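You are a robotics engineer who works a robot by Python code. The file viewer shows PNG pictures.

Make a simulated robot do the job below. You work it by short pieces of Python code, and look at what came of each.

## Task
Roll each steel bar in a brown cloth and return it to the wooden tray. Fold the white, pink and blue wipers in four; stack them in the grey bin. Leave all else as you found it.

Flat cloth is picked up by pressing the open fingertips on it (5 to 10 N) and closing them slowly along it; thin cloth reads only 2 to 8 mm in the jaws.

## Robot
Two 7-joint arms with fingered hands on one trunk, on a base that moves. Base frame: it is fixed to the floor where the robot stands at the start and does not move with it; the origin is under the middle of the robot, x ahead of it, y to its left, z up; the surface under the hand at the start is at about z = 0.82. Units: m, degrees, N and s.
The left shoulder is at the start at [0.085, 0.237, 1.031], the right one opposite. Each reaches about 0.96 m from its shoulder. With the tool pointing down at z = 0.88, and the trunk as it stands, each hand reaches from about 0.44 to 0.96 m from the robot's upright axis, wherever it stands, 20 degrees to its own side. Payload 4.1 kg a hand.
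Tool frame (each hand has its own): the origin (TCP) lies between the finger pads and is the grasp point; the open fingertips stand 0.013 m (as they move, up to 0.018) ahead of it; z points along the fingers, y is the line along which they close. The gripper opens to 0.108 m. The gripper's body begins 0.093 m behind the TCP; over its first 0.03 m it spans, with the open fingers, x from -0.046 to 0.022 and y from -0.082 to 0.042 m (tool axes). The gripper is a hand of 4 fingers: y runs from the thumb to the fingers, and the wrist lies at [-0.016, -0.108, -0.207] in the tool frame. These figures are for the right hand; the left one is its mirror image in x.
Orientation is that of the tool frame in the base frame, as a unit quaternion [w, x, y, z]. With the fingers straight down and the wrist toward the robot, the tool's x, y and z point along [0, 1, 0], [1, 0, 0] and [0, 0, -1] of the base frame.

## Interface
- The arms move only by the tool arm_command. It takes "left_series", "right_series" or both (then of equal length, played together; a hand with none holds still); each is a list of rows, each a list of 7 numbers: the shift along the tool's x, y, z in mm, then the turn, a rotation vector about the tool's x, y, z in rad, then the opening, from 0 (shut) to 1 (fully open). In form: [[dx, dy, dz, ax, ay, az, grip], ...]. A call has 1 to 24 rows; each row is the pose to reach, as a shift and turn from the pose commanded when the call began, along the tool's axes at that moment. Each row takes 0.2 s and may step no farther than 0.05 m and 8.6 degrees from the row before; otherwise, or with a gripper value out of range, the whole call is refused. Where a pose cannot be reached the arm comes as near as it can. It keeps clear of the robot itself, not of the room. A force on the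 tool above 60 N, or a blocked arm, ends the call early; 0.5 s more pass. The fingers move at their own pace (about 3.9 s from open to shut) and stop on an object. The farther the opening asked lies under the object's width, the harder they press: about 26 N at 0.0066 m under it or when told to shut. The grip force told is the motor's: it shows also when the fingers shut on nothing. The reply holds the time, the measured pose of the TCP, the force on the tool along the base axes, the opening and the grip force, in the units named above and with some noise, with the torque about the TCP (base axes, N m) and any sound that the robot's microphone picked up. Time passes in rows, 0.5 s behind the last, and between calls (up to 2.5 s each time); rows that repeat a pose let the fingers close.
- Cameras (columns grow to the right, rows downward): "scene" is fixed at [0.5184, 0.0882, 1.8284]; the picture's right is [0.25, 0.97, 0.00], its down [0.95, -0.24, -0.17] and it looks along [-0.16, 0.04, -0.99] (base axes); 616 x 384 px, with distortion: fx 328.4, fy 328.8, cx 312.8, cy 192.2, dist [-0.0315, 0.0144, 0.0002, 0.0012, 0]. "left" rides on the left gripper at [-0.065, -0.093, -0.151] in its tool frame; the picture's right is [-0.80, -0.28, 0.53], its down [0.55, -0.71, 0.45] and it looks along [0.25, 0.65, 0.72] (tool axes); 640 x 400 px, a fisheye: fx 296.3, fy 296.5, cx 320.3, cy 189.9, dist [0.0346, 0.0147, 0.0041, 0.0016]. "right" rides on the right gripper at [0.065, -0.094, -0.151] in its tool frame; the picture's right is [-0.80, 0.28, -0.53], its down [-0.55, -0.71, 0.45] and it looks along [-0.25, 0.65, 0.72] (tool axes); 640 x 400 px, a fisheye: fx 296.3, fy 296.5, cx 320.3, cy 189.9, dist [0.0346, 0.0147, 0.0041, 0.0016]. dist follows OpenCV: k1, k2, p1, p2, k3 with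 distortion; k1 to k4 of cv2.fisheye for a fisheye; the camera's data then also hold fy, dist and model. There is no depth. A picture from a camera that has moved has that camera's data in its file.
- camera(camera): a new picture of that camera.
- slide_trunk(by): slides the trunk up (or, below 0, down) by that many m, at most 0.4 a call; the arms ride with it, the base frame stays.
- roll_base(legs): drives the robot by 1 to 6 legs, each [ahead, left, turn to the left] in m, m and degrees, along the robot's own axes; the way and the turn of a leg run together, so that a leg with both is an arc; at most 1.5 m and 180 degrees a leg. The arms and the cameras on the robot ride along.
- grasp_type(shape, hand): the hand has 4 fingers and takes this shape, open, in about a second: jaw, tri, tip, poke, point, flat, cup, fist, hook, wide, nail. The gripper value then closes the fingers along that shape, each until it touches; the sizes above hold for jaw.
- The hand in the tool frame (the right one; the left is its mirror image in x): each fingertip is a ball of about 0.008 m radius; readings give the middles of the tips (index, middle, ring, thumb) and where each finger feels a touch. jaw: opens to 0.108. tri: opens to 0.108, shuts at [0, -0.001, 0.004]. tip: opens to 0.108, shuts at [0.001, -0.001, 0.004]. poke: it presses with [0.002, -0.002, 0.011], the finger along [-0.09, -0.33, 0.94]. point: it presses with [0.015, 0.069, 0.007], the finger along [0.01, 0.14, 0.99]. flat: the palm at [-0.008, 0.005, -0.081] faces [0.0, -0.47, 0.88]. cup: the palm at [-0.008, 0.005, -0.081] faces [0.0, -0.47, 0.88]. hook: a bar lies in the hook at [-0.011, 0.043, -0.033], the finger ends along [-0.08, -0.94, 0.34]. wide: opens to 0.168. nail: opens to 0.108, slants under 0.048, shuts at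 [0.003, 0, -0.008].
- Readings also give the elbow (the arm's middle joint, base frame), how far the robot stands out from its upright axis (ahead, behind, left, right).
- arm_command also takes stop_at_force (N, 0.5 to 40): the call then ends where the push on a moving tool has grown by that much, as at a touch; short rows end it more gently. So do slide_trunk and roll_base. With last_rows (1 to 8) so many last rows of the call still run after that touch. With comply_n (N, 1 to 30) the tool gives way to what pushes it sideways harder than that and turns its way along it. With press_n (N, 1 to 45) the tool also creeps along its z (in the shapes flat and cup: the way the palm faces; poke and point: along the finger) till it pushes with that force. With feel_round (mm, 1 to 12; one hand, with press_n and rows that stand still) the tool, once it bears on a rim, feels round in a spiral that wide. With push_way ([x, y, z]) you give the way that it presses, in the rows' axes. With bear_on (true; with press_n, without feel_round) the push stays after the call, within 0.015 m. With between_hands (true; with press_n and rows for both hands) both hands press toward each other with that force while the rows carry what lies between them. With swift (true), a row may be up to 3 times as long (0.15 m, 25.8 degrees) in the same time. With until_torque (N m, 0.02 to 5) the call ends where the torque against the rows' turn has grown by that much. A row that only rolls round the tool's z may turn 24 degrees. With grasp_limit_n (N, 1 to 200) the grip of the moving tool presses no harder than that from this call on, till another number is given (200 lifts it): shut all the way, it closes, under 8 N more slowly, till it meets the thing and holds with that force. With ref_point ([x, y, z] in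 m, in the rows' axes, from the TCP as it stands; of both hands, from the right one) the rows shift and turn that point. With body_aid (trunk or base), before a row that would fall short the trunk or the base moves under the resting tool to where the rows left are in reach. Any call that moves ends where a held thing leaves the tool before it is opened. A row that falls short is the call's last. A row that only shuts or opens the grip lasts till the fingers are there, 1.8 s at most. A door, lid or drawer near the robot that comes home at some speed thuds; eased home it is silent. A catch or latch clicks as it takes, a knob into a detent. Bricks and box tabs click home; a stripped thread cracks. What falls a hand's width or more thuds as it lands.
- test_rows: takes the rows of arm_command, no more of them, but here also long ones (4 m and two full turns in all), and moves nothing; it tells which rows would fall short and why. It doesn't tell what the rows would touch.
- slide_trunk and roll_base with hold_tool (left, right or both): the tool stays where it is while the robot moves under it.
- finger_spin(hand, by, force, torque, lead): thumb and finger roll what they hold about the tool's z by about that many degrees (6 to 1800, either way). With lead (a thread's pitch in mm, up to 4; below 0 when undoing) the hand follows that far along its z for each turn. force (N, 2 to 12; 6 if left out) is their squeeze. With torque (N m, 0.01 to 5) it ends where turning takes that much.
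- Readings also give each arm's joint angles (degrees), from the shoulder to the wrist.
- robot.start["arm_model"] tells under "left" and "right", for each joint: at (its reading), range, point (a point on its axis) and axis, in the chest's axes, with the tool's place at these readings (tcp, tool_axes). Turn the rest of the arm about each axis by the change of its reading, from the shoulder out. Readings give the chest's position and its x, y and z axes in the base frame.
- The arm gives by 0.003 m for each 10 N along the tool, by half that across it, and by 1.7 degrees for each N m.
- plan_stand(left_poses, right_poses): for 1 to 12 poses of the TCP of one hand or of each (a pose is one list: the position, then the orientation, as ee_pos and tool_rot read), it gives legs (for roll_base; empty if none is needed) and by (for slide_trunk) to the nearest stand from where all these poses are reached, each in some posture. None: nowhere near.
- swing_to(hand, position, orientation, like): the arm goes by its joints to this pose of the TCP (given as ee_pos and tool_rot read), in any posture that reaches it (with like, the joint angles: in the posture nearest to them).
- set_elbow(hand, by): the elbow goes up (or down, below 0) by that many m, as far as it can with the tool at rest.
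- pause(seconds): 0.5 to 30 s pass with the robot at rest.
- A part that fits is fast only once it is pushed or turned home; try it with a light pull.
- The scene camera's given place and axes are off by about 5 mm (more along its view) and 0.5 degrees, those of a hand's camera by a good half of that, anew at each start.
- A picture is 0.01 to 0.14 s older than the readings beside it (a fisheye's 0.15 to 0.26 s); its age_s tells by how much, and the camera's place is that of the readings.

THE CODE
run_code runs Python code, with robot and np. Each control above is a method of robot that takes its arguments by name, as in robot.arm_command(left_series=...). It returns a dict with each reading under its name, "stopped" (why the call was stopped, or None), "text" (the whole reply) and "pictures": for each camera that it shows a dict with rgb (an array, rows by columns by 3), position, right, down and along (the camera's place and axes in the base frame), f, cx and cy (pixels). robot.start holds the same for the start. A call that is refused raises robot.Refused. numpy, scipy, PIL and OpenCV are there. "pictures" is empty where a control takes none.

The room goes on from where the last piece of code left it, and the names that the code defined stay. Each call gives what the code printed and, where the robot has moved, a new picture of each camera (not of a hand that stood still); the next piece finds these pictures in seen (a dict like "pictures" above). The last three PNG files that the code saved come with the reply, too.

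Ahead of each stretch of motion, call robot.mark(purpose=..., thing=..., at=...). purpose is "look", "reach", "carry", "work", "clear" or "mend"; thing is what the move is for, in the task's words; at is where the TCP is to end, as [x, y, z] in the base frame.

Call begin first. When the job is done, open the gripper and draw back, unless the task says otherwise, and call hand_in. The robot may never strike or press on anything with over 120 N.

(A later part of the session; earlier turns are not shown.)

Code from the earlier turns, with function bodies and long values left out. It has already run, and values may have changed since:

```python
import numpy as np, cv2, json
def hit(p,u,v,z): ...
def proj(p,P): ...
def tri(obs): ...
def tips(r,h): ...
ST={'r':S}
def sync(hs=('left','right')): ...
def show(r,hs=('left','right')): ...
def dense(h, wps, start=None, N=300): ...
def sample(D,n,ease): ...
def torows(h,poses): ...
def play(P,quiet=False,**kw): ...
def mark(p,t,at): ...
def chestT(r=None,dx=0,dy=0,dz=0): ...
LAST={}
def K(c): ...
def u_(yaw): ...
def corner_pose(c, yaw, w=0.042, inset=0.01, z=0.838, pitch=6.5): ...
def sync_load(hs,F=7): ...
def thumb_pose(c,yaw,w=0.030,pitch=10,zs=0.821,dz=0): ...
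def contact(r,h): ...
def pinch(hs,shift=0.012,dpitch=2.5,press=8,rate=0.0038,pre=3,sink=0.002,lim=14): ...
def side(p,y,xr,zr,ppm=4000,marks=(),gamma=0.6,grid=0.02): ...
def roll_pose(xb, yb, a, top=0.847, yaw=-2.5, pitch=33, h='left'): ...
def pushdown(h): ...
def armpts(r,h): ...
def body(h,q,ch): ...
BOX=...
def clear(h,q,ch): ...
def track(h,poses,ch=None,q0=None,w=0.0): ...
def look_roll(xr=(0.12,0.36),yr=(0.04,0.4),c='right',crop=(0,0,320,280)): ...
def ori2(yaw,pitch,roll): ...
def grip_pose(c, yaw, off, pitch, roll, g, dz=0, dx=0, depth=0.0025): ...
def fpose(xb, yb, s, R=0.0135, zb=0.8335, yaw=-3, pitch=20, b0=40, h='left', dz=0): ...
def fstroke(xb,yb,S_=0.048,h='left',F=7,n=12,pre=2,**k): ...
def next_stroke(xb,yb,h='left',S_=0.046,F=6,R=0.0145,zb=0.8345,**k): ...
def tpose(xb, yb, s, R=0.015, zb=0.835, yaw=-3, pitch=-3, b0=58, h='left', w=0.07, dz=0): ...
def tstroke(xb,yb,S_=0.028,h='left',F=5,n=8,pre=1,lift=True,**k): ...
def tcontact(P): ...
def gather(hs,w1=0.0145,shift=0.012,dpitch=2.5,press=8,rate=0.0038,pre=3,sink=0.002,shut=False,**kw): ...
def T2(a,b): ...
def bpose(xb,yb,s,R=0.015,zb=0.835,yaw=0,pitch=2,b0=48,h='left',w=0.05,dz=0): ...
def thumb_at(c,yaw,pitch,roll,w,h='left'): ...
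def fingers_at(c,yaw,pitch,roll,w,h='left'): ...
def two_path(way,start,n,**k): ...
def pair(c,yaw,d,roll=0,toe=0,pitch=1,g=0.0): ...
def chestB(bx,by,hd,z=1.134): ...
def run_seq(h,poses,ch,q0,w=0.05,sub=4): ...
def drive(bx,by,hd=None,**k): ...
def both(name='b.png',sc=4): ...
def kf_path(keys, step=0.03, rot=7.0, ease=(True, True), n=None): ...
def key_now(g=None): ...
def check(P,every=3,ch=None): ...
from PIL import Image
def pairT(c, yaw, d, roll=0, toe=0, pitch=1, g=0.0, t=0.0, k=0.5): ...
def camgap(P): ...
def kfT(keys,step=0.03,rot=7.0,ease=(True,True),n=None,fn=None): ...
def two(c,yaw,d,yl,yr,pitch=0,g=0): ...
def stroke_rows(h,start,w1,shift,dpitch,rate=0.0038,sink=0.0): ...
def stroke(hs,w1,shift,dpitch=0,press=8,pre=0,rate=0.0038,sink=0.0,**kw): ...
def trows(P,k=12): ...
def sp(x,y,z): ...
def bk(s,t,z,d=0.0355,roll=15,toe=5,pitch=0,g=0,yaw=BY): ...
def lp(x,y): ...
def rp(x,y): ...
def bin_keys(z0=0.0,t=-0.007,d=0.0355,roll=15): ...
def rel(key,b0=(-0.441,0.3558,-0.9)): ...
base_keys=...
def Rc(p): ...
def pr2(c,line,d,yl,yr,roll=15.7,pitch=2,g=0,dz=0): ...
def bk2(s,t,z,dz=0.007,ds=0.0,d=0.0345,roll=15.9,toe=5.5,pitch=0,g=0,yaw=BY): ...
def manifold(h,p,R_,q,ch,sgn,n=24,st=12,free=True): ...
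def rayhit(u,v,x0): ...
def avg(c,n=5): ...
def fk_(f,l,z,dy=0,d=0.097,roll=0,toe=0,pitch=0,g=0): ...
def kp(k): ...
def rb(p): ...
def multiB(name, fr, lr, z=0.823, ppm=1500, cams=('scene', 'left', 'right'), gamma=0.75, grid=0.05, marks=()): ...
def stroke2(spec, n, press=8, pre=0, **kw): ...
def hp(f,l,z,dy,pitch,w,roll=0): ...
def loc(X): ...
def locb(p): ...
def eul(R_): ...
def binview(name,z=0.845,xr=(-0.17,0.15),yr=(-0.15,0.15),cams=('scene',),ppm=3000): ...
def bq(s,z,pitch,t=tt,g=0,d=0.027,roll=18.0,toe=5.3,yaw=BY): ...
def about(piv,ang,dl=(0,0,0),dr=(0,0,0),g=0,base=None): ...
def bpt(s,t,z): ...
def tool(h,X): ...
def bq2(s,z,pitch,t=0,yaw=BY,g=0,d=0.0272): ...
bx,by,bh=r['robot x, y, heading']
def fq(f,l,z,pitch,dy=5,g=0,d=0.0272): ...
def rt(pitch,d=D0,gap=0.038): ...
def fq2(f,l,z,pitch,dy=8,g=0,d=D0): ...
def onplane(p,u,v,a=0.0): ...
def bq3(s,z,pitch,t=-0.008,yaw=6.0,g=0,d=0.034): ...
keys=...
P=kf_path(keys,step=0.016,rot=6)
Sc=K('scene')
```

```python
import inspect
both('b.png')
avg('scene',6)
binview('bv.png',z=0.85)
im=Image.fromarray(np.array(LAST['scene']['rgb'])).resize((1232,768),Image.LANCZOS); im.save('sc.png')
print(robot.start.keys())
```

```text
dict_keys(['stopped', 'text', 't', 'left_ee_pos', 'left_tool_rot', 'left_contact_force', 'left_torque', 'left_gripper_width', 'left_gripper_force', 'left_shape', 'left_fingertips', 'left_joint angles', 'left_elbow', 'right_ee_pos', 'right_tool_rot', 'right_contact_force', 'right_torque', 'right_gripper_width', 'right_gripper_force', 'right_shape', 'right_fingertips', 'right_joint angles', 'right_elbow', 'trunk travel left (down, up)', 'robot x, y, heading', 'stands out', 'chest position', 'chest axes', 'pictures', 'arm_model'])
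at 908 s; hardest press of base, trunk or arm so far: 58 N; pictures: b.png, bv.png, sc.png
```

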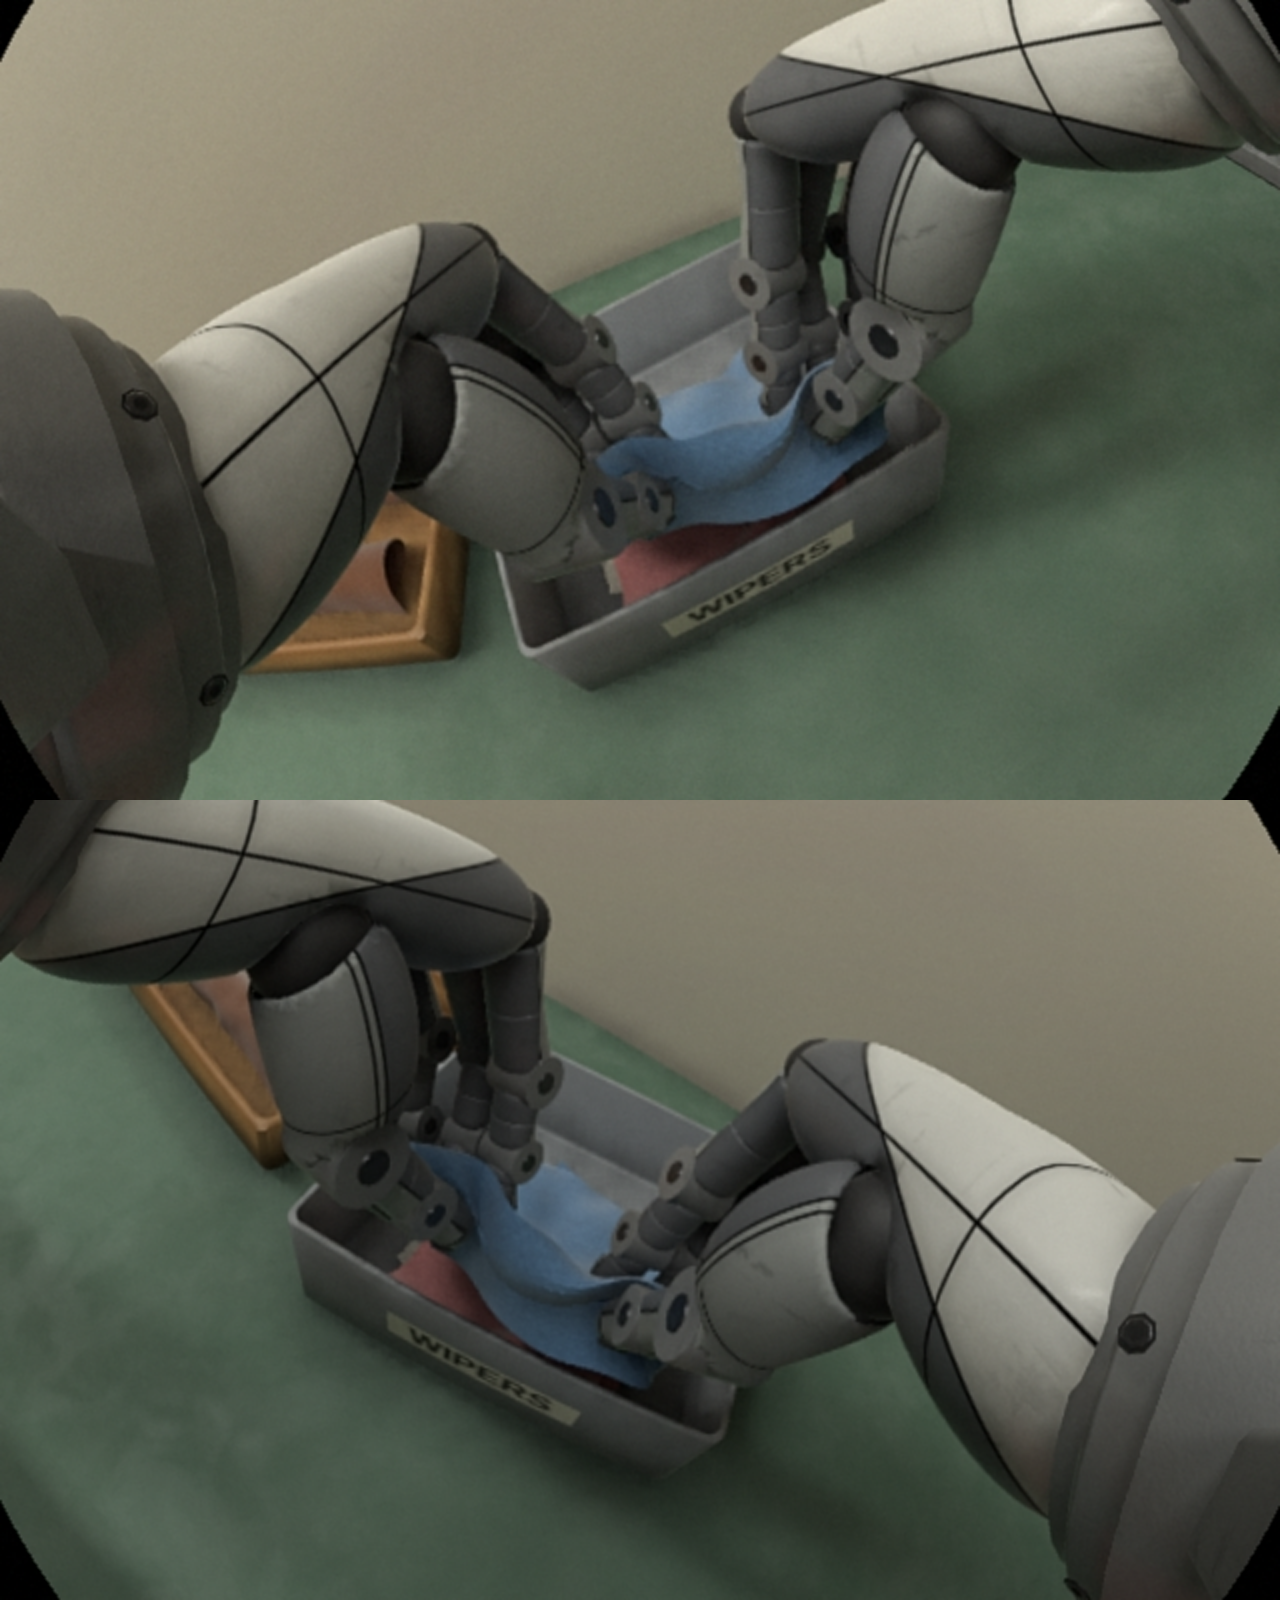

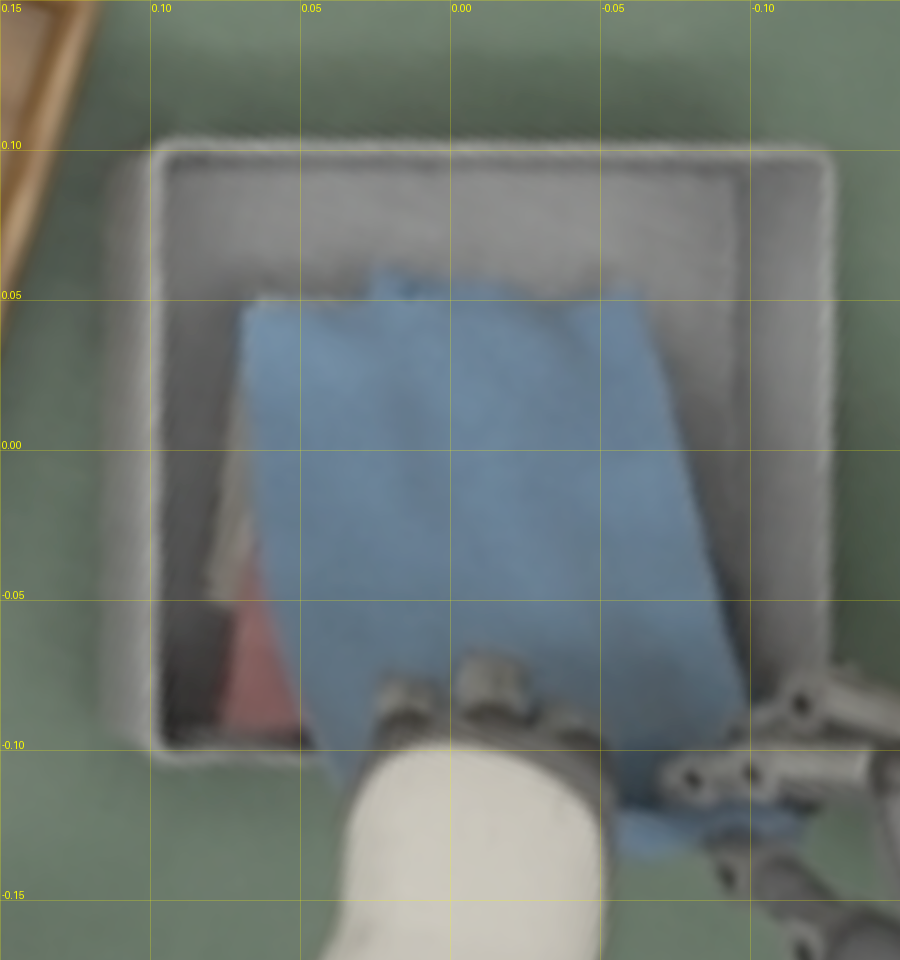

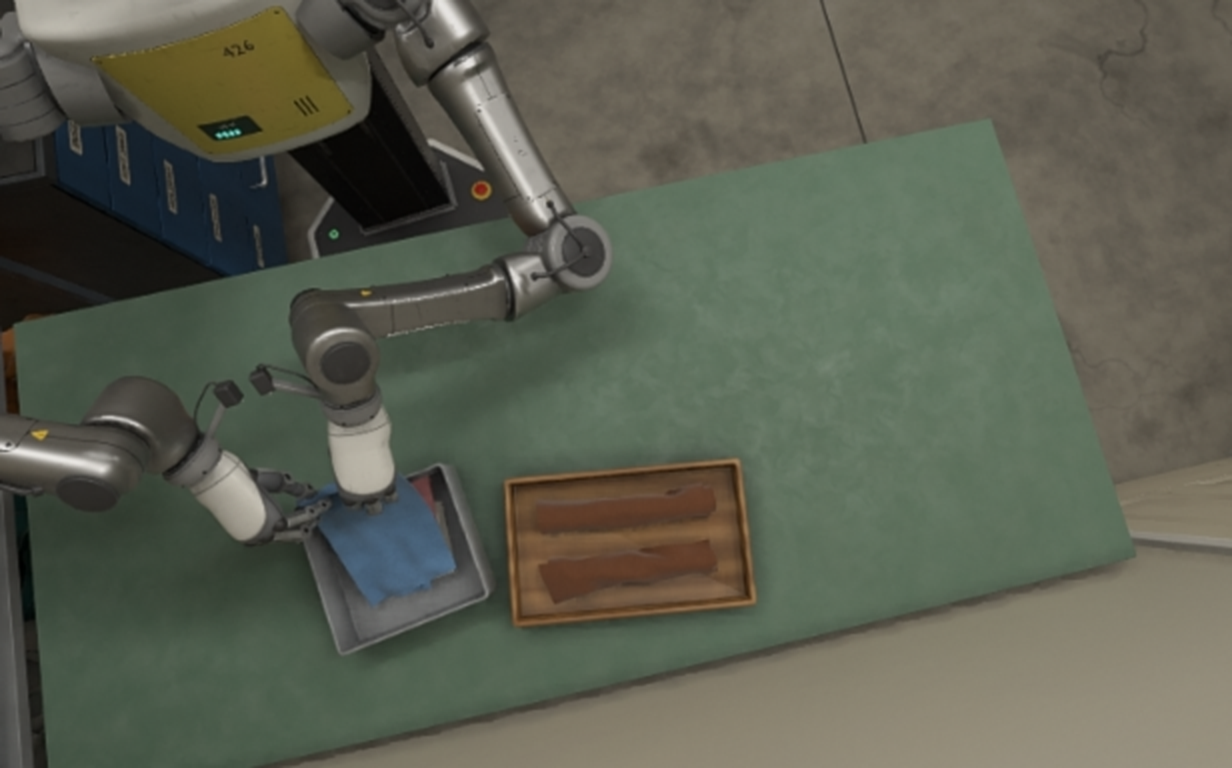

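```python
import types
fs=[k for k,v in globals().items() if isinstance(v,types.FunctionType)]
print(fs)
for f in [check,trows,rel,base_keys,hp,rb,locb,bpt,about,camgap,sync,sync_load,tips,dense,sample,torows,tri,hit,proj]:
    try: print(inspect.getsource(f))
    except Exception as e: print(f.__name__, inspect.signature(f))
show(ST['r'])
for h in ('left','right'):
    print(h,[(j['at'],j['range']) for j in robot.start['arm_model'][h]['joints']] if 'joints' in robot.start['arm_model'][h] else robot.start['arm_model'][h])
print(bx,by,bh, ST['r']['stands out'], ST['r']['trunk travel left (down, up)'])
```

```text
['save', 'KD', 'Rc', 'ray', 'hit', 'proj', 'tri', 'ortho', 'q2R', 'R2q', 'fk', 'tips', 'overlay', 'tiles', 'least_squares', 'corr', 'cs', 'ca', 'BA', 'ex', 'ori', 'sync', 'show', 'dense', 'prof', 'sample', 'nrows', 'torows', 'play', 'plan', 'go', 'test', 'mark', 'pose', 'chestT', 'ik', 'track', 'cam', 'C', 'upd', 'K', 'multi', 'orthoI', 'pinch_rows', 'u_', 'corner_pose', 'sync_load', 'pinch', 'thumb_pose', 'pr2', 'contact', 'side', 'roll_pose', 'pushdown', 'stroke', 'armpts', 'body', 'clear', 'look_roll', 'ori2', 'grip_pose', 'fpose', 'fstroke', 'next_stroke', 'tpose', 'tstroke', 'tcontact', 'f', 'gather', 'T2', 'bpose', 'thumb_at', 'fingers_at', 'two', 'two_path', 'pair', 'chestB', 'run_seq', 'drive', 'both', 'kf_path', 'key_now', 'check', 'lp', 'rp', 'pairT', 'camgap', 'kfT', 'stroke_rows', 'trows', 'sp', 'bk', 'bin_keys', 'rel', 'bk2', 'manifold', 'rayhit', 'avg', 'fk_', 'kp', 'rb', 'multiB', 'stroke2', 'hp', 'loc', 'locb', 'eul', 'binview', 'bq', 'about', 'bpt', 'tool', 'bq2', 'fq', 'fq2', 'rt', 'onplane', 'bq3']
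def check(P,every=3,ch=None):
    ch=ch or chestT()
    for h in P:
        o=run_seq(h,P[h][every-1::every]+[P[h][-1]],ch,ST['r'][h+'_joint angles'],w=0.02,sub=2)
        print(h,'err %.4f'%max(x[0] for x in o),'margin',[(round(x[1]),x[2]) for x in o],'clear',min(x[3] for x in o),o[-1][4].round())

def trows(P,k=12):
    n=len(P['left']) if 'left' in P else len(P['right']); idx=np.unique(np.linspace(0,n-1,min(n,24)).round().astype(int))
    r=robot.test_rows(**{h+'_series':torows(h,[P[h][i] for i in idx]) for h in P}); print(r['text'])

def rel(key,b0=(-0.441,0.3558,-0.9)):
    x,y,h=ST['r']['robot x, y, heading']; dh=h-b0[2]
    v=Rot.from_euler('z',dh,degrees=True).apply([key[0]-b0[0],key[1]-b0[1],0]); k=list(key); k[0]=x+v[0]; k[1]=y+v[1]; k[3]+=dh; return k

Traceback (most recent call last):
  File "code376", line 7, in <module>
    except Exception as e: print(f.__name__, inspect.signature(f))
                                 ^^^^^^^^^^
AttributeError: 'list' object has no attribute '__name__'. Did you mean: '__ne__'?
at 908 s; hardest press of base, trunk or arm so far: 58 N; pictures: none, as the robot has not moved
```

```python
show(ST['r'])
print(robot.start['arm_model']['left'])
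print(bx,by,bh, ST['r']['stands out'], ST['r']['trunk travel left (down, up)'])
```

```text
t 908.0 stopped: None | base [-0.2062, -0.2585, 3.3] chest z 1.1298
  left [0.4328, -0.2316, 0.963] yaw/pitch/roll [  0.2   5.9 -15.1] F [0.9, 1.9, 0.6] T [-0.41, 0.12, -0.23] w 0.0048 gf 14.2 elb [0.191, 0.097, 0.96] q [55.1, 26.5, -45.0, 118.9, 28.7, -96.7, 76.6]
  right [0.44, -0.2987, 0.9631] yaw/pitch/roll [11.8  6.1 15.3] F [-0.2, 1.2, -0.6] T [0.14, -0.14, 0.0] w 0.0 gf 6.2 elb [0.206, -0.651, 1.32] q [110.7, 57.0, -109.7, 106.1, -114.2, 34.6, -90.9]
  * left joints allow a turn about the tool's z of [250.0, -50.0]
  * right joints allow a turn about the tool's z of [360.0, -20.0]
  * hardest press of base, trunk or arm so far 58 N
  * stops so far 1
{'at': [45.02, 64.44, -12.7, 128.53, 63.79, -103.69, 52.38], 'range': [[-66.0, 170.0], [-23.0, 147.0], [-147.0, 147.0], [2.0, 144.0], [-164.0, 164.0], [-115.0, 115.0], [-172.0, 172.0]], 'point': [[0.0656, 0.1648, 0.0007], [0.081, 0.2365, 0.0069], [0.1363, 0.3334, -0.0205], [0.2905, 0.5496, -0.0684], [0.3527, 0.4829, -0.0065], [0.4672, 0.3497, 0.1478], [0.5006, 0.3498, 0.1041]], 'axis': [[0.0013, -0.9551, -0.2963], [0.704, -0.2096, 0.6786], [-0.4812, -0.8435, 0.2387], [0.3549, -0.4364, -0.8268], [-0.3274, 0.7704, -0.5471], [-0.629, -0.6098, -0.4823], [-0.6077, -0.0014, 0.7942]], 'slides': [False, False, False, False, False, False, False], 'tcp': [0.577, 0.3338, -0.0584], 'tool_axes': [[-0.0001, 1.0, 0.0016], [1.0, 0.0001, 0.0073], [0.0073, 0.0016, -1.0]]}
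-0.1119 0.035 34.8 [0.69, 0.29, 0.41, 0.5] [-0.637, 0.303]
at 908 s; hardest press of base, trunk or arm so far: 58 N; pictures: none, as the robot has not moved
```

```python
bx,by,bh=ST['r']['robot x, y, heading']
print(key_now())
def pk(f,l,z,dy,d,pitch=0,g=0,roll=0,toe=0): return fk_(f,l,z,dy,d,roll,toe,pitch,g)
for f0,l0,dy in [(0.64,0.0,-80),(0.66,-0.05,-80),(0.64,0.05,-75)]:
    keys=[key_now(0),fq2(0.60,l0,0.90,4,dy=10),pk(0.60,l0+0.02,0.93,-20,0.09,0,0.4),pk(f0,l0+0.07,0.90,dy,0.095,0,0.5),pk(f0,l0+0.07,0.834,dy,0.095,0,0.5),pk(f0,l0-0.08,0.96,dy,0.095,10,0),pk(f0,l0+0.03,0.85,dy,0.095,0,0)]
    P=kf_path(keys,step=0.04,rot=8)
    print(f0,l0,dy,len(P['left']),camgap(P)); trows(P)
    ch=chestT(); 
    for h in P:
        o=run_seq(h,P[h][2::3]+[P[h][-1]],ch,ST['r'][h+'_joint angles'],w=0.02,sub=2)
        print(h,'err %.4f'%max(x[0] for x in o),'margin',[(round(x[1]),x[2]) for x in o],o[-1][4].round())
print(BOX)
```

```text
[np.float64(0.4365925911179897), np.float64(-0.26511841940169545), np.float64(0.963), np.float64(6.000000000000019), np.float64(0.033999999999999996), np.float64(15.200000000000003), np.float64(5.75), np.float64(6.000000000000002), np.float64(0.0)]
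0.64 0.0 -80 33 0.038082219035295344
every row is in reach
left fingertips at the last pose, as now bent (base frame): [[0.517, -0.182, 0.846], [0.534, -0.176, 0.847], [0.55, -0.166, 0.85], [0.52, -0.166, 0.849]]
right fingertips at the last pose, as now bent (base frame): [[0.35, -0.218, 0.844], [0.33, -0.222, 0.845], [0.311, -0.22, 0.85], [0.338, -0.206, 0.846]]
left err 0.0000 margin [(16, 3), (15, 3), (17, 3), (23, 3), (35, 3), (48, 5), (50, 5), (51, 7), (50, 7), (51, 5), (50, 5), (50, 5)] [ 67.  35. -55.  77.  91. -65. -32.]
right err 0.0000 margin [(24, 7), (34, 3), (33, 3), (29, 5), (22, 5), (18, 5), (20, 5), (20, 5), (19, 5), (21, 5), (24, 5), (25, 5)] [ 109.   14. -112.   79.  -77.   90.  -23.]
0.66 -0.05 -80 32 0.03810416013167904
every row is in reach
left fingertips at the last pose, as now bent (base frame): [[0.539, -0.23, 0.846], [0.556, -0.224, 0.847], [0.573, -0.214, 0.851], [0.543, -0.214, 0.849]]
right fingertips at the last pose, as now bent (base frame): [[0.373, -0.266, 0.844], [0.353, -0.271, 0.845], [0.334, -0.268, 0.85], [0.361, -0.255, 0.846]]
left err 0.0000 margin [(15, 5), (16, 5), (20, 3), (27, 3), (42, 7), (50, 5), (49, 3), (48, 3), (44, 1), (46, 3), (48, 3)] [ 71.  27. -56.  68.  91. -65. -34.]
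right err 0.0000 margin [(22, 7), (31, 3), (30, 3), (27, 5), (21, 5), (20, 5), (21, 5), (20, 5), (18, 5), (21, 5), (25, 5)] [ 107.   21. -112.   82.  -81.   89.  -25.]
0.64 0.05 -75 33 0.03805151336066764
every row is in reach
left fingertips at the last pose, as now bent (base frame): [[0.513, -0.124, 0.846], [0.529, -0.117, 0.847], [0.544, -0.105, 0.85], [0.515, -0.108, 0.849]]
right fingertips at the last pose, as now bent (base frame): [[0.35, -0.175, 0.844], [0.331, -0.181, 0.845], [0.311, -0.18, 0.85], [0.337, -0.164, 0.846]]
left err 0.0000 margin [(15, 3), (13, 3), (14, 3), (19, 3), (31, 3), (48, 5), (50, 7), (50, 7), (49, 7), (50, 7), (51, 5), (51, 5)] [ 64.  41. -53.  82.  91. -64. -29.]
right err 0.0000 margin [(25, 7), (34, 3), (38, 3), (31, 5), (23, 5), (18, 5), (20, 5), (20, 5), (19, 5), (21, 5), (24, 5), (25, 5)] [ 110.    9. -111.   74.  -77.   90.  -27.]
{'table': ((0.05, -0.8, 0.0), (0.82, 0.85, 0.82)), 'tray': ((0.47, -0.1, 0.8), (0.73, 0.27, 0.86)), 'bin': ((0.42, -0.36, 0.8), (0.65, -0.11, 0.91)), 'wall': ((0.78, -2, 0), (2, 2, 3)), 'cab': ((-1.2, -1.5, 0), (-0.15, -0.62, 0.95))}
at 908 s; hardest press of base, trunk or arm so far: 58 N; pictures: scene
```

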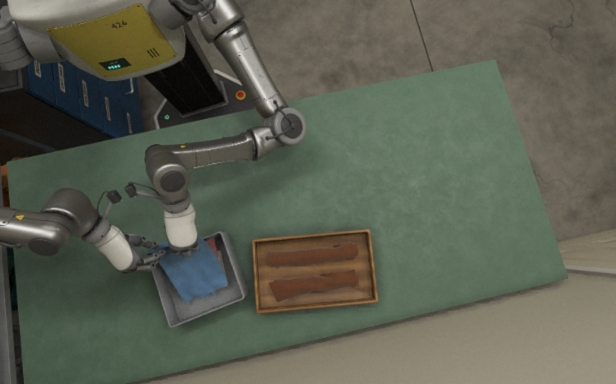

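```python
keys=[key_now(0),bq3(-0.070,0.995,9),bq3(-0.030,1.03,12),bq3(-0.008,1.075,15),bq3(-0.035,1.125,17)]
P=kf_path(keys,step=0.022,rot=5); print(len(P['left']),camgap(P)); check(P); trows(P)
mark('mend','blue wiper',P['left'][-1][0])
r=play(P)
both('b.png'); avg('scene',5); binview('bv.png',z=0.84)
```

```text
12 0.038157295461725006
left err 0.0000 margin [(21, 5), (25, 5), (29, 5), (27, 5), (28, 5)] clear 0.092 [ 78.  39. -52. 112.  41. -86.  84.]
right err 0.0000 margin [(23, 7), (24, 7), (26, 7), (29, 7), (32, 7)] clear 0.21 [ 110.   61.  -91.   95. -104.   44. -110.]
every row is in reach
left fingertips at the last pose, as now bent (base frame): [[0.509, -0.231, 1.127], [0.507, -0.214, 1.122], [0.501, -0.196, 1.119], [0.494, -0.225, 1.124]]
right fingertips at the last pose, as now bent (base frame): [[0.512, -0.277, 1.124], [0.516, -0.296, 1.12], [0.512, -0.316, 1.117], [0.5, -0.288, 1.12]]
t 911.6 stopped: None | base [-0.2062, -0.2585, 3.3] chest z 1.1304
  left [0.4981, -0.2227, 1.1262] yaw/pitch/roll [ -0.8  17.  -16. ] F [-0.6, 2.9, -0.4] T [-0.47, -0.04, -0.33] w 0.0054 gf 14.4 elb [0.235, 0.083, 1.062] q [70.5, 28.2, -38.1, 110.2, 32.6, -95.8, 72.7]
  right [0.5057, -0.29, 1.1255] yaw/pitch/roll [12.5 16.8 16. ] F [-0.3, 2.5, 0.3] T [-0.04, 0.33, -0.11] w 0.0 gf 6.9 elb [0.174, -0.65, 1.371] q [120.5, 59.5, -107.0, 94.8, -99.1, 35.0, -106.7]
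  * left joints allow a turn about the tool's z of [230.0, -40.0]
  * right joints allow a turn about the tool's z of [350.0, -20.0]
  * hardest press of base, trunk or arm so far 58 N
  * stops so far 1
at 912 s; hardest press of base, trunk or arm so far: 58 N; pictures: scene, right, left, b.png, bv.png
```

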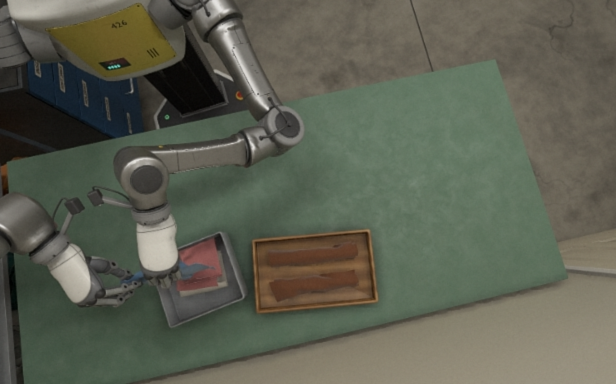

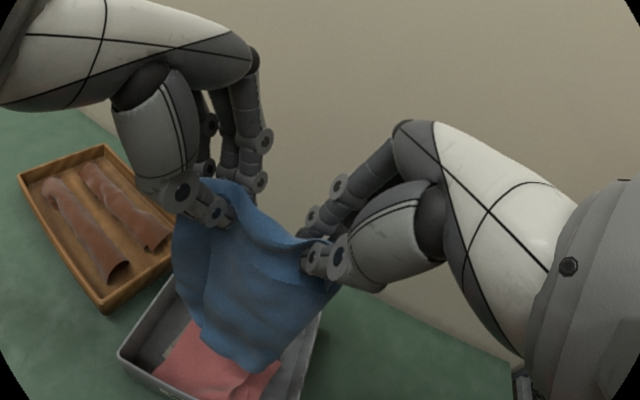

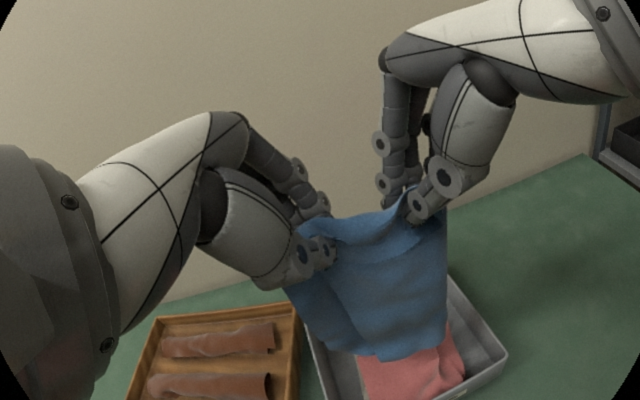

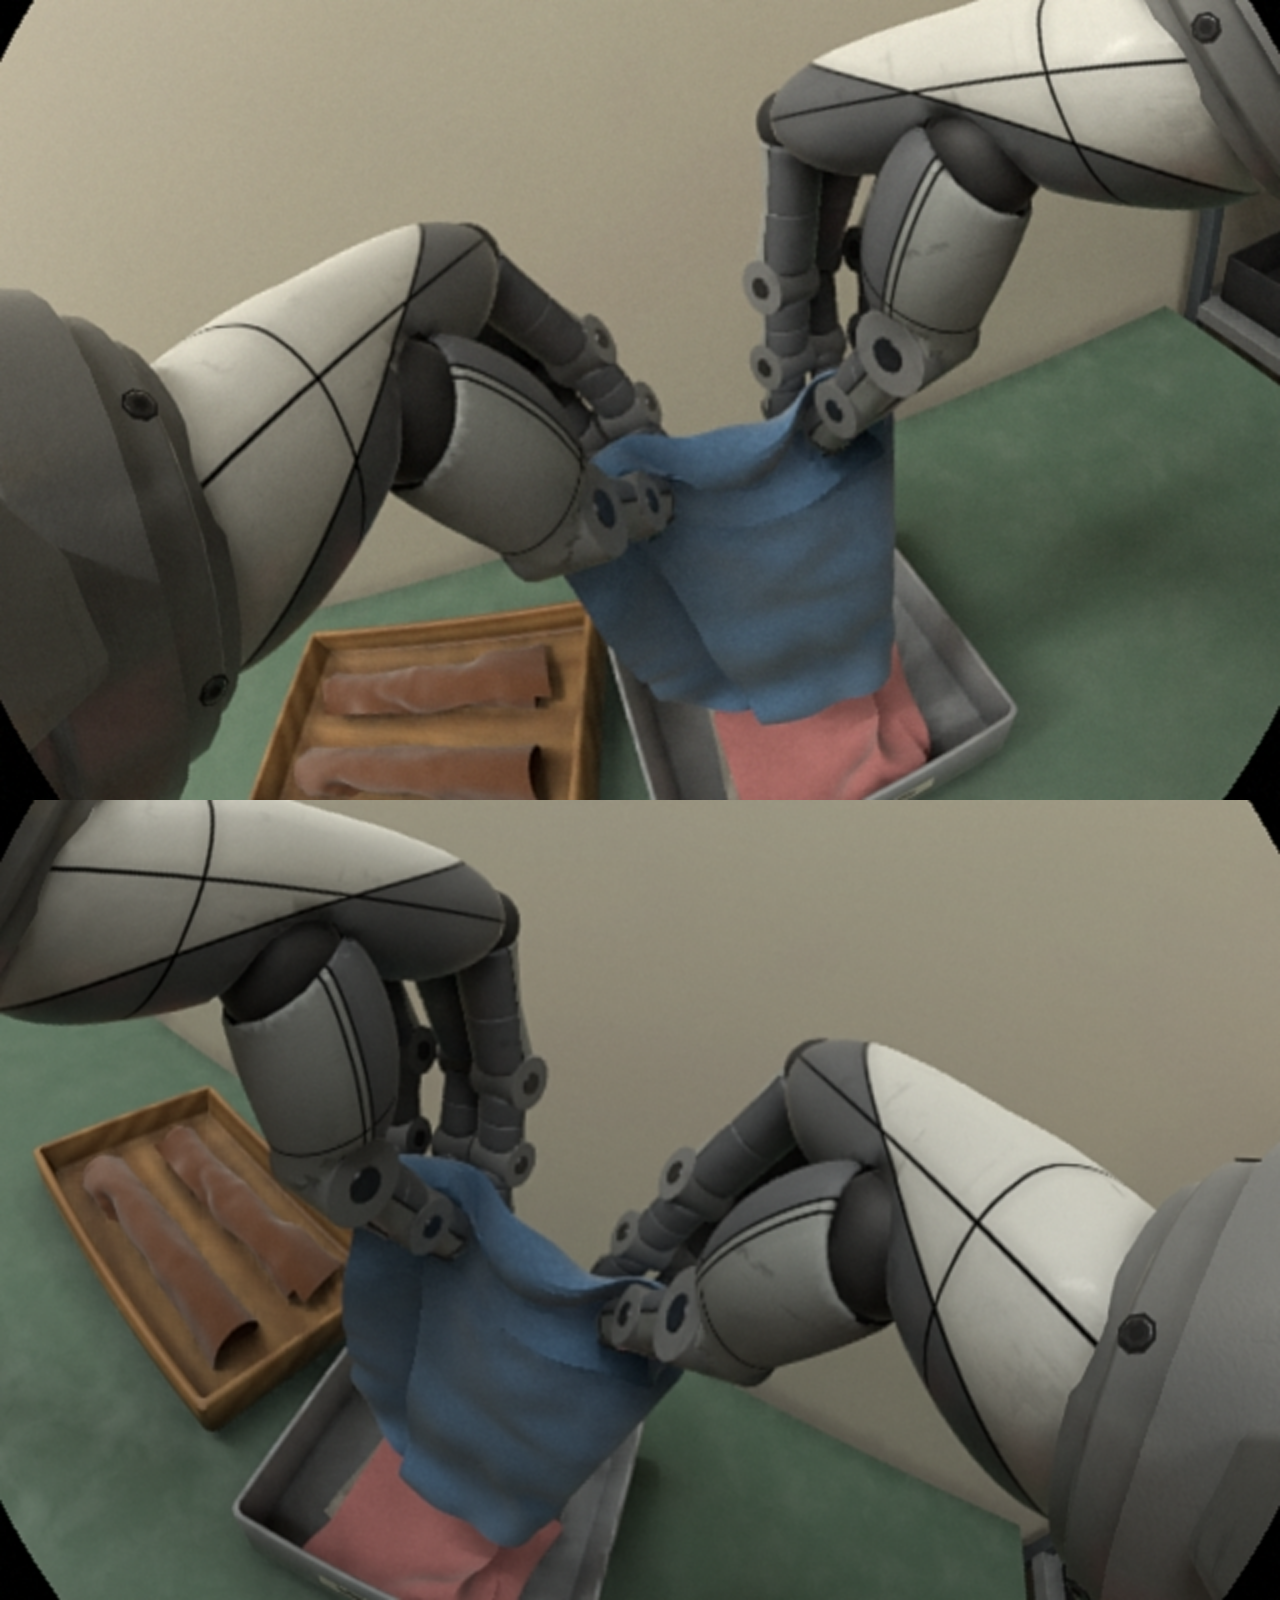

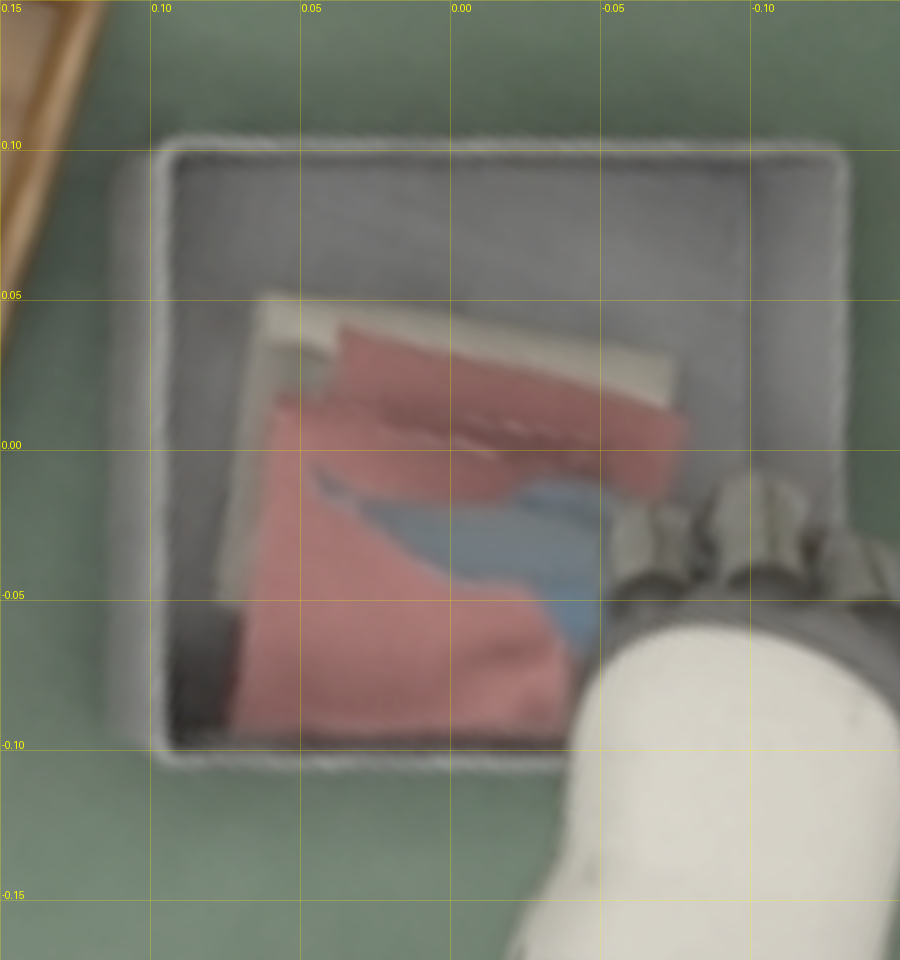

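```python
tx,ty,th_=-0.167,0.12,35.1
mark('mend','blue wiper',np.array([tx,ty,1.125])+u_(th_)*0.705)
r=drive(tx,ty,th_)
bx,by,bh=r['robot x, y, heading']
both('b.png'); avg('scene',6); binview('bv.png',z=0.84)
print([rb(r[h+'_ee_pos']) for h in ('left','right')], key_now())
```

```text
t 915.0 stopped: None | base [-0.1662, 0.1179, 34.7] chest z 1.1304
  left [0.4164, 0.5132, 1.1255] yaw/pitch/roll [ 30.9  17.2 -16. ] F [0.1, 1.8, 1.2] T [-0.3, 0.11, -0.25] w 0.005 gf 13.7 elb [0.033, 0.637, 1.061] q [70.5, 28.1, -38.4, 110.3, 32.1, -96.1, 73.1]
  right [0.4584, 0.4602, 1.1251] yaw/pitch/roll [44.  17.  16.1] F [0.2, 1.5, -0.6] T [0.0, 0.06, 0.11] w 0.0 gf 6.2 elb [0.363, -0.02, 1.371] q [120.5, 59.5, -107.0, 94.9, -99.7, 34.9, -106.0]
  * hardest press of base, trunk or arm so far 58 N
  * stops so far 1
[array([ 0.704, -0.007,  1.126]), array([ 0.708, -0.074,  1.125])] [np.float64(0.4374), np.float64(0.4867), np.float64(1.1253), np.float64(38.39516450324602), np.float64(0.033811980125393416), np.float64(16.051497976338432), np.float64(6.540932119371034), np.float64(17.124909587416496), np.float64(0.0)]
at 916 s; hardest press of base, trunk or arm so far: 58 N; pictures: scene, right, left, b.png, bv.png
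```

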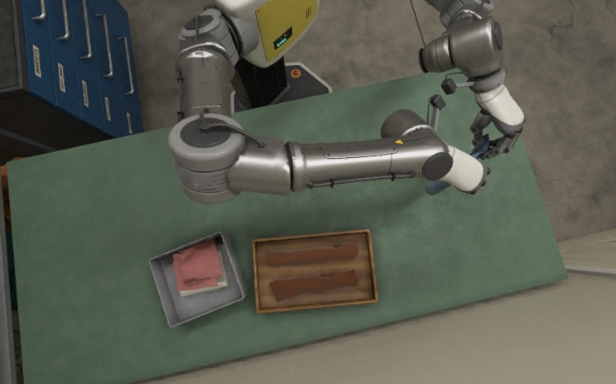

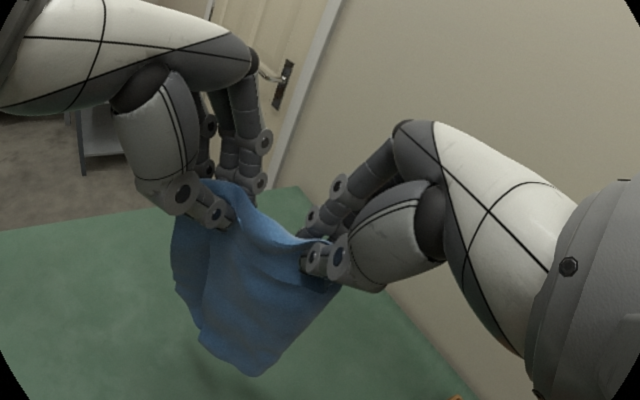

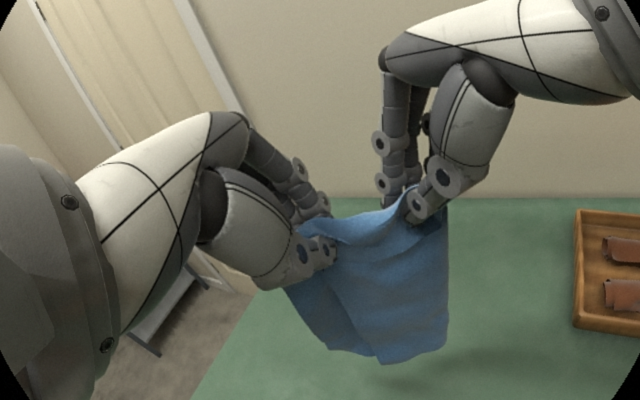

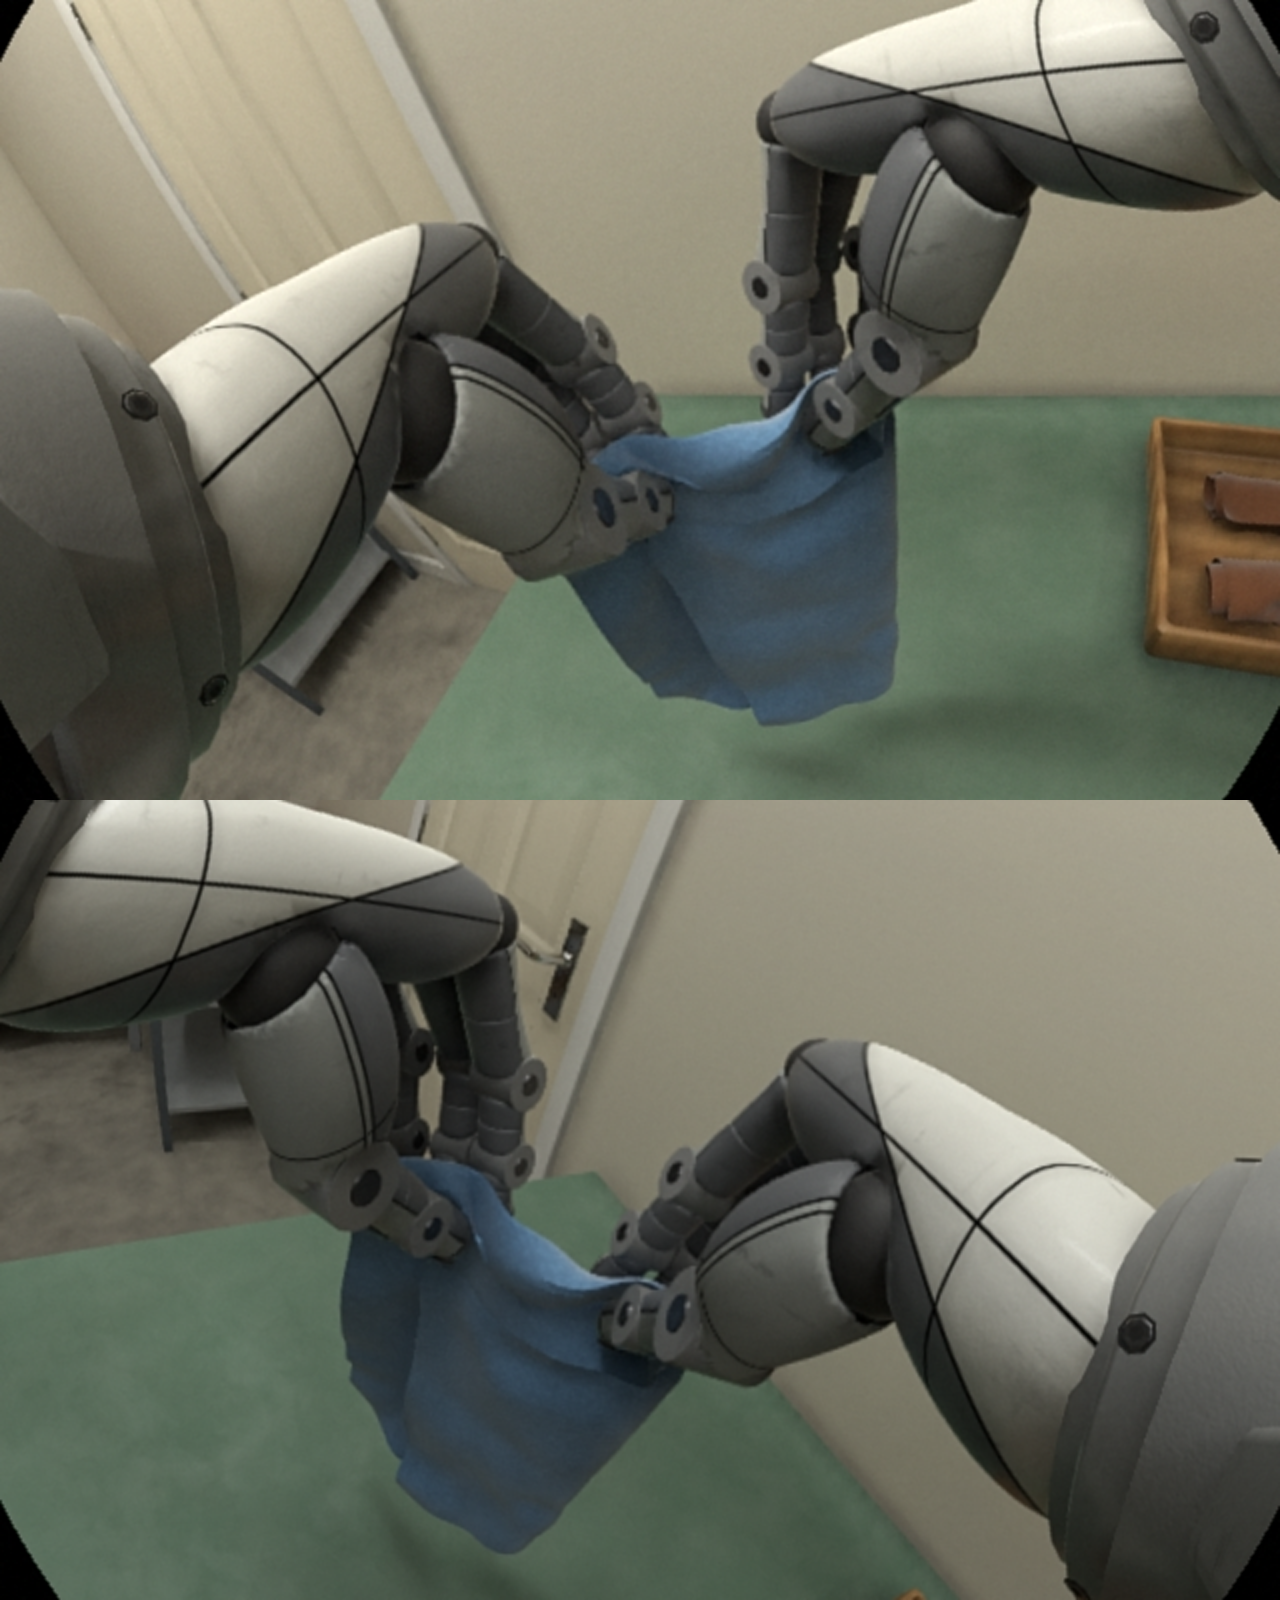

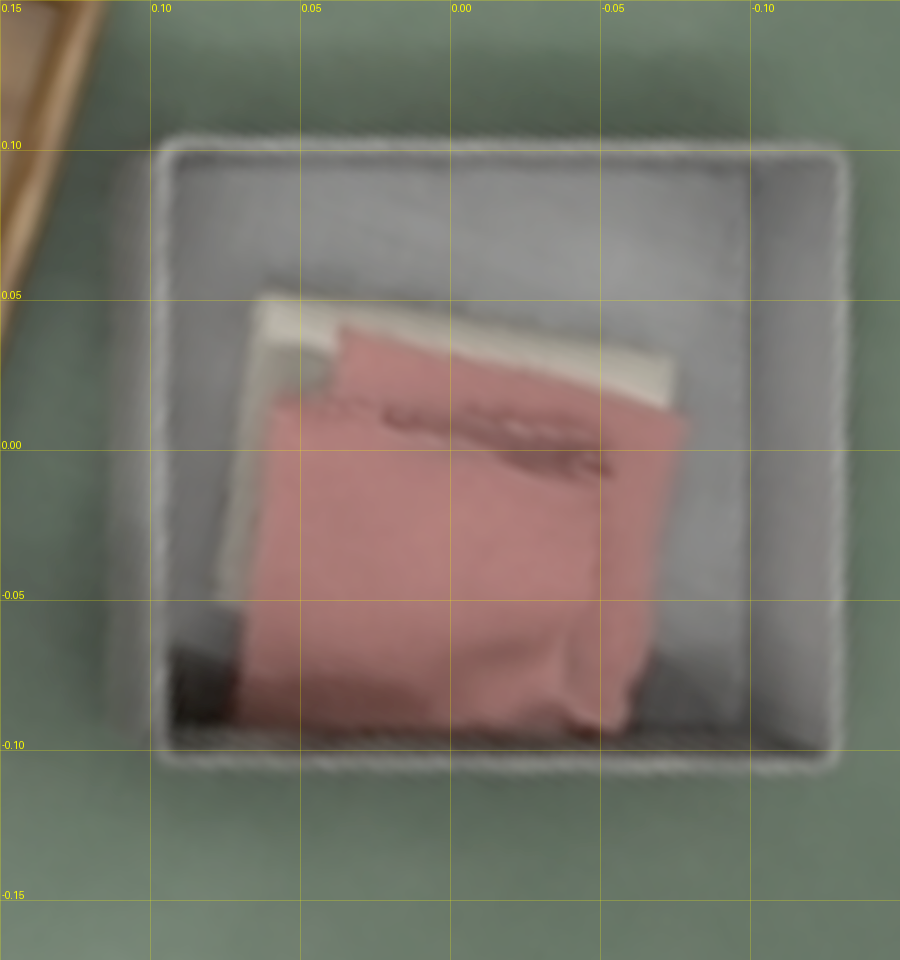

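```python
def lay_keys(f1,l1,dy):
    o=[]
    for a,z,pit in [(0.215,1.075,14),(0.225,1.035,12),(0.195,1.0,10),(0.135,0.95,8),(0.068,0.89,5),(0.022,0.852,4),(0,0.840,3.5)]:
        o.append(fq2(f1+a*np.cos(np.radians(dy)),l1+a*np.sin(np.radians(dy)),z,pit,dy=dy,d=0.034))
    return o
for f1,l1,dy in [(0.56,-0.07,10),(0.59,-0.07,10),(0.59,-0.03,10)]:
    P=kf_path([key_now(0)]+lay_keys(f1,l1,dy),step=0.022,rot=5); print(f1,l1,len(P['left']),camgap(P)); check(P); trows(P)
```

```text
0.56 -0.07 22 0.03803222904151759
left err 0.0000 margin [(21, 5), (26, 5), (30, 5), (27, 5), (25, 5), (23, 3), (19, 3), (18, 3)] clear 0.089 [ 54.  31. -72. 126.  18. -94. 105.]
right err 0.0000 margin [(20, 7), (20, 7), (21, 7), (20, 7), (21, 7), (23, 7), (27, 3), (27, 3)] clear 0.155 [  79.   62.  -87.  117. -131.   43.  -99.]
every row is in reach
left fingertips at the last pose, as now bent (base frame): [[0.324, 0.403, 0.839], [0.311, 0.415, 0.835], [0.296, 0.426, 0.833], [0.308, 0.399, 0.839]]
right fingertips at the last pose, as now bent (base frame): [[0.354, 0.369, 0.838], [0.369, 0.356, 0.833], [0.378, 0.339, 0.832], [0.352, 0.352, 0.836]]
0.59 -0.07 23 0.03803222904151759
left err 0.0000 margin [(22, 5), (28, 5), (33, 5), (32, 5), (29, 5), (27, 5), (25, 3), (23, 3)] clear 0.087 [ 54.  30. -69. 121.  20. -91. 101.]
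right err 0.0000 margin [(21, 7), (21, 7), (23, 7), (21, 7), (20, 7), (21, 7), (23, 7), (26, 7)] clear 0.155 [  81.   61.  -89.  110. -127.   39. -103.]
every row is in reach
left fingertips at the last pose, as now bent (base frame): [[0.348, 0.42, 0.839], [0.336, 0.432, 0.835], [0.32, 0.443, 0.833], [0.333, 0.417, 0.839]]
right fingertips at the last pose, as now bent (base frame): [[0.379, 0.386, 0.838], [0.393, 0.373, 0.833], [0.403, 0.356, 0.832], [0.376, 0.369, 0.836]]
0.59 -0.03 23 0.03803222904151755
left err 0.0000 margin [(22, 5), (28, 5), (34, 5), (33, 5), (31, 5), (27, 3), (22, 3), (19, 3)] clear 0.093 [ 51.  36. -67. 125.  20. -89.  99.]
right err 0.0000 margin [(22, 7), (22, 7), (23, 7), (22, 7), (21, 7), (22, 7), (25, 7), (29, 7)] clear 0.155 [  83.   55.  -90.  110. -129.   43.  -97.]
every row is in reach
left fingertips at the last pose, as now bent (base frame): [[0.326, 0.453, 0.839], [0.313, 0.465, 0.835], [0.297, 0.476, 0.833], [0.31, 0.449, 0.839]]
right fingertips at the last pose, as now bent (base frame): [[0.356, 0.419, 0.838], [0.371, 0.406, 0.833], [0.38, 0.389, 0.832], [0.354, 0.402, 0.836]]
at 916 s; hardest press of base, trunk or arm so far: 58 N; pictures: scene
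```

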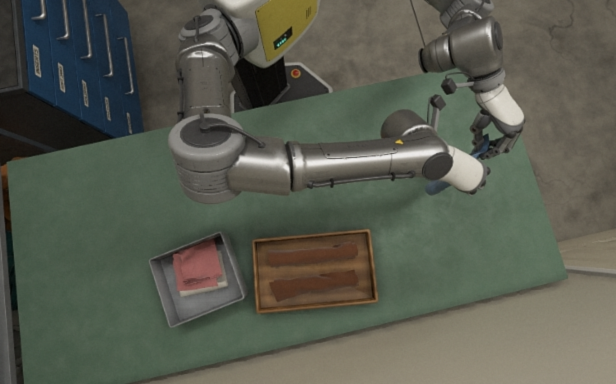

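```python
f1,l1,dy=0.58,-0.06,10
def sk(a,z,pit,g=0,b=0): return fq2(f1+a*np.cos(np.radians(dy))-b*np.sin(np.radians(dy)),l1+a*np.sin(np.radians(dy))+b*np.cos(np.radians(dy)),z,pit,dy=dy,g=g,d=0.034)
keys=[key_now(0),sk(0.205,1.075,14),sk(0.215,1.035,12),sk(0.185,1.0,10),sk(0.125,0.955,8),sk(0.055,0.90,5),sk(0.0,0.865,4)]
P=kf_path(keys,step=0.022,rot=5); print(len(P['left']),camgap(P))
mark('mend','blue wiper',P['left'][-1][0])
r=play(P)
both('b.png'); avg('scene',4); multiB('m.png',(0.48,0.88),(-0.2,0.15),ppm=1500)
```

```text
21 0.03810299991026556
t 921.5 stopped: None | base [-0.1661, 0.1178, 34.7] chest z 1.1308
  left [0.3216, 0.4239, 0.864] yaw/pitch/roll [ 39.2   4.1 -15. ] F [-0.7, 1.7, 0.7] T [-0.44, -0.25, -0.22] w 0.0052 gf 14.0 elb [-0.044, 0.592, 0.891] q [44.7, 22.6, -56.0, 122.9, 13.4, -100.0, 86.6]
  right [0.3679, 0.3757, 0.8643] yaw/pitch/roll [50.5  4.3 15.1] F [-0.6, 0.4, -0.9] T [0.05, 0.11, 0.04] w 0.0 gf 6.0 elb [0.418, -0.026, 1.244] q [95.5, 58.9, -103.7, 113.9, -130.9, 35.2, -88.1]
  * left joints allow a turn about the tool's z of [270.0, -20.0]
  * right joints allow a turn about the tool's z of [360.0, -150.0]
  * hardest press of base, trunk or arm so far 58 N
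  * stops so far 1
at 922 s; hardest press of base, trunk or arm so far: 58 N; pictures: scene, right, left, b.png, m.png
```

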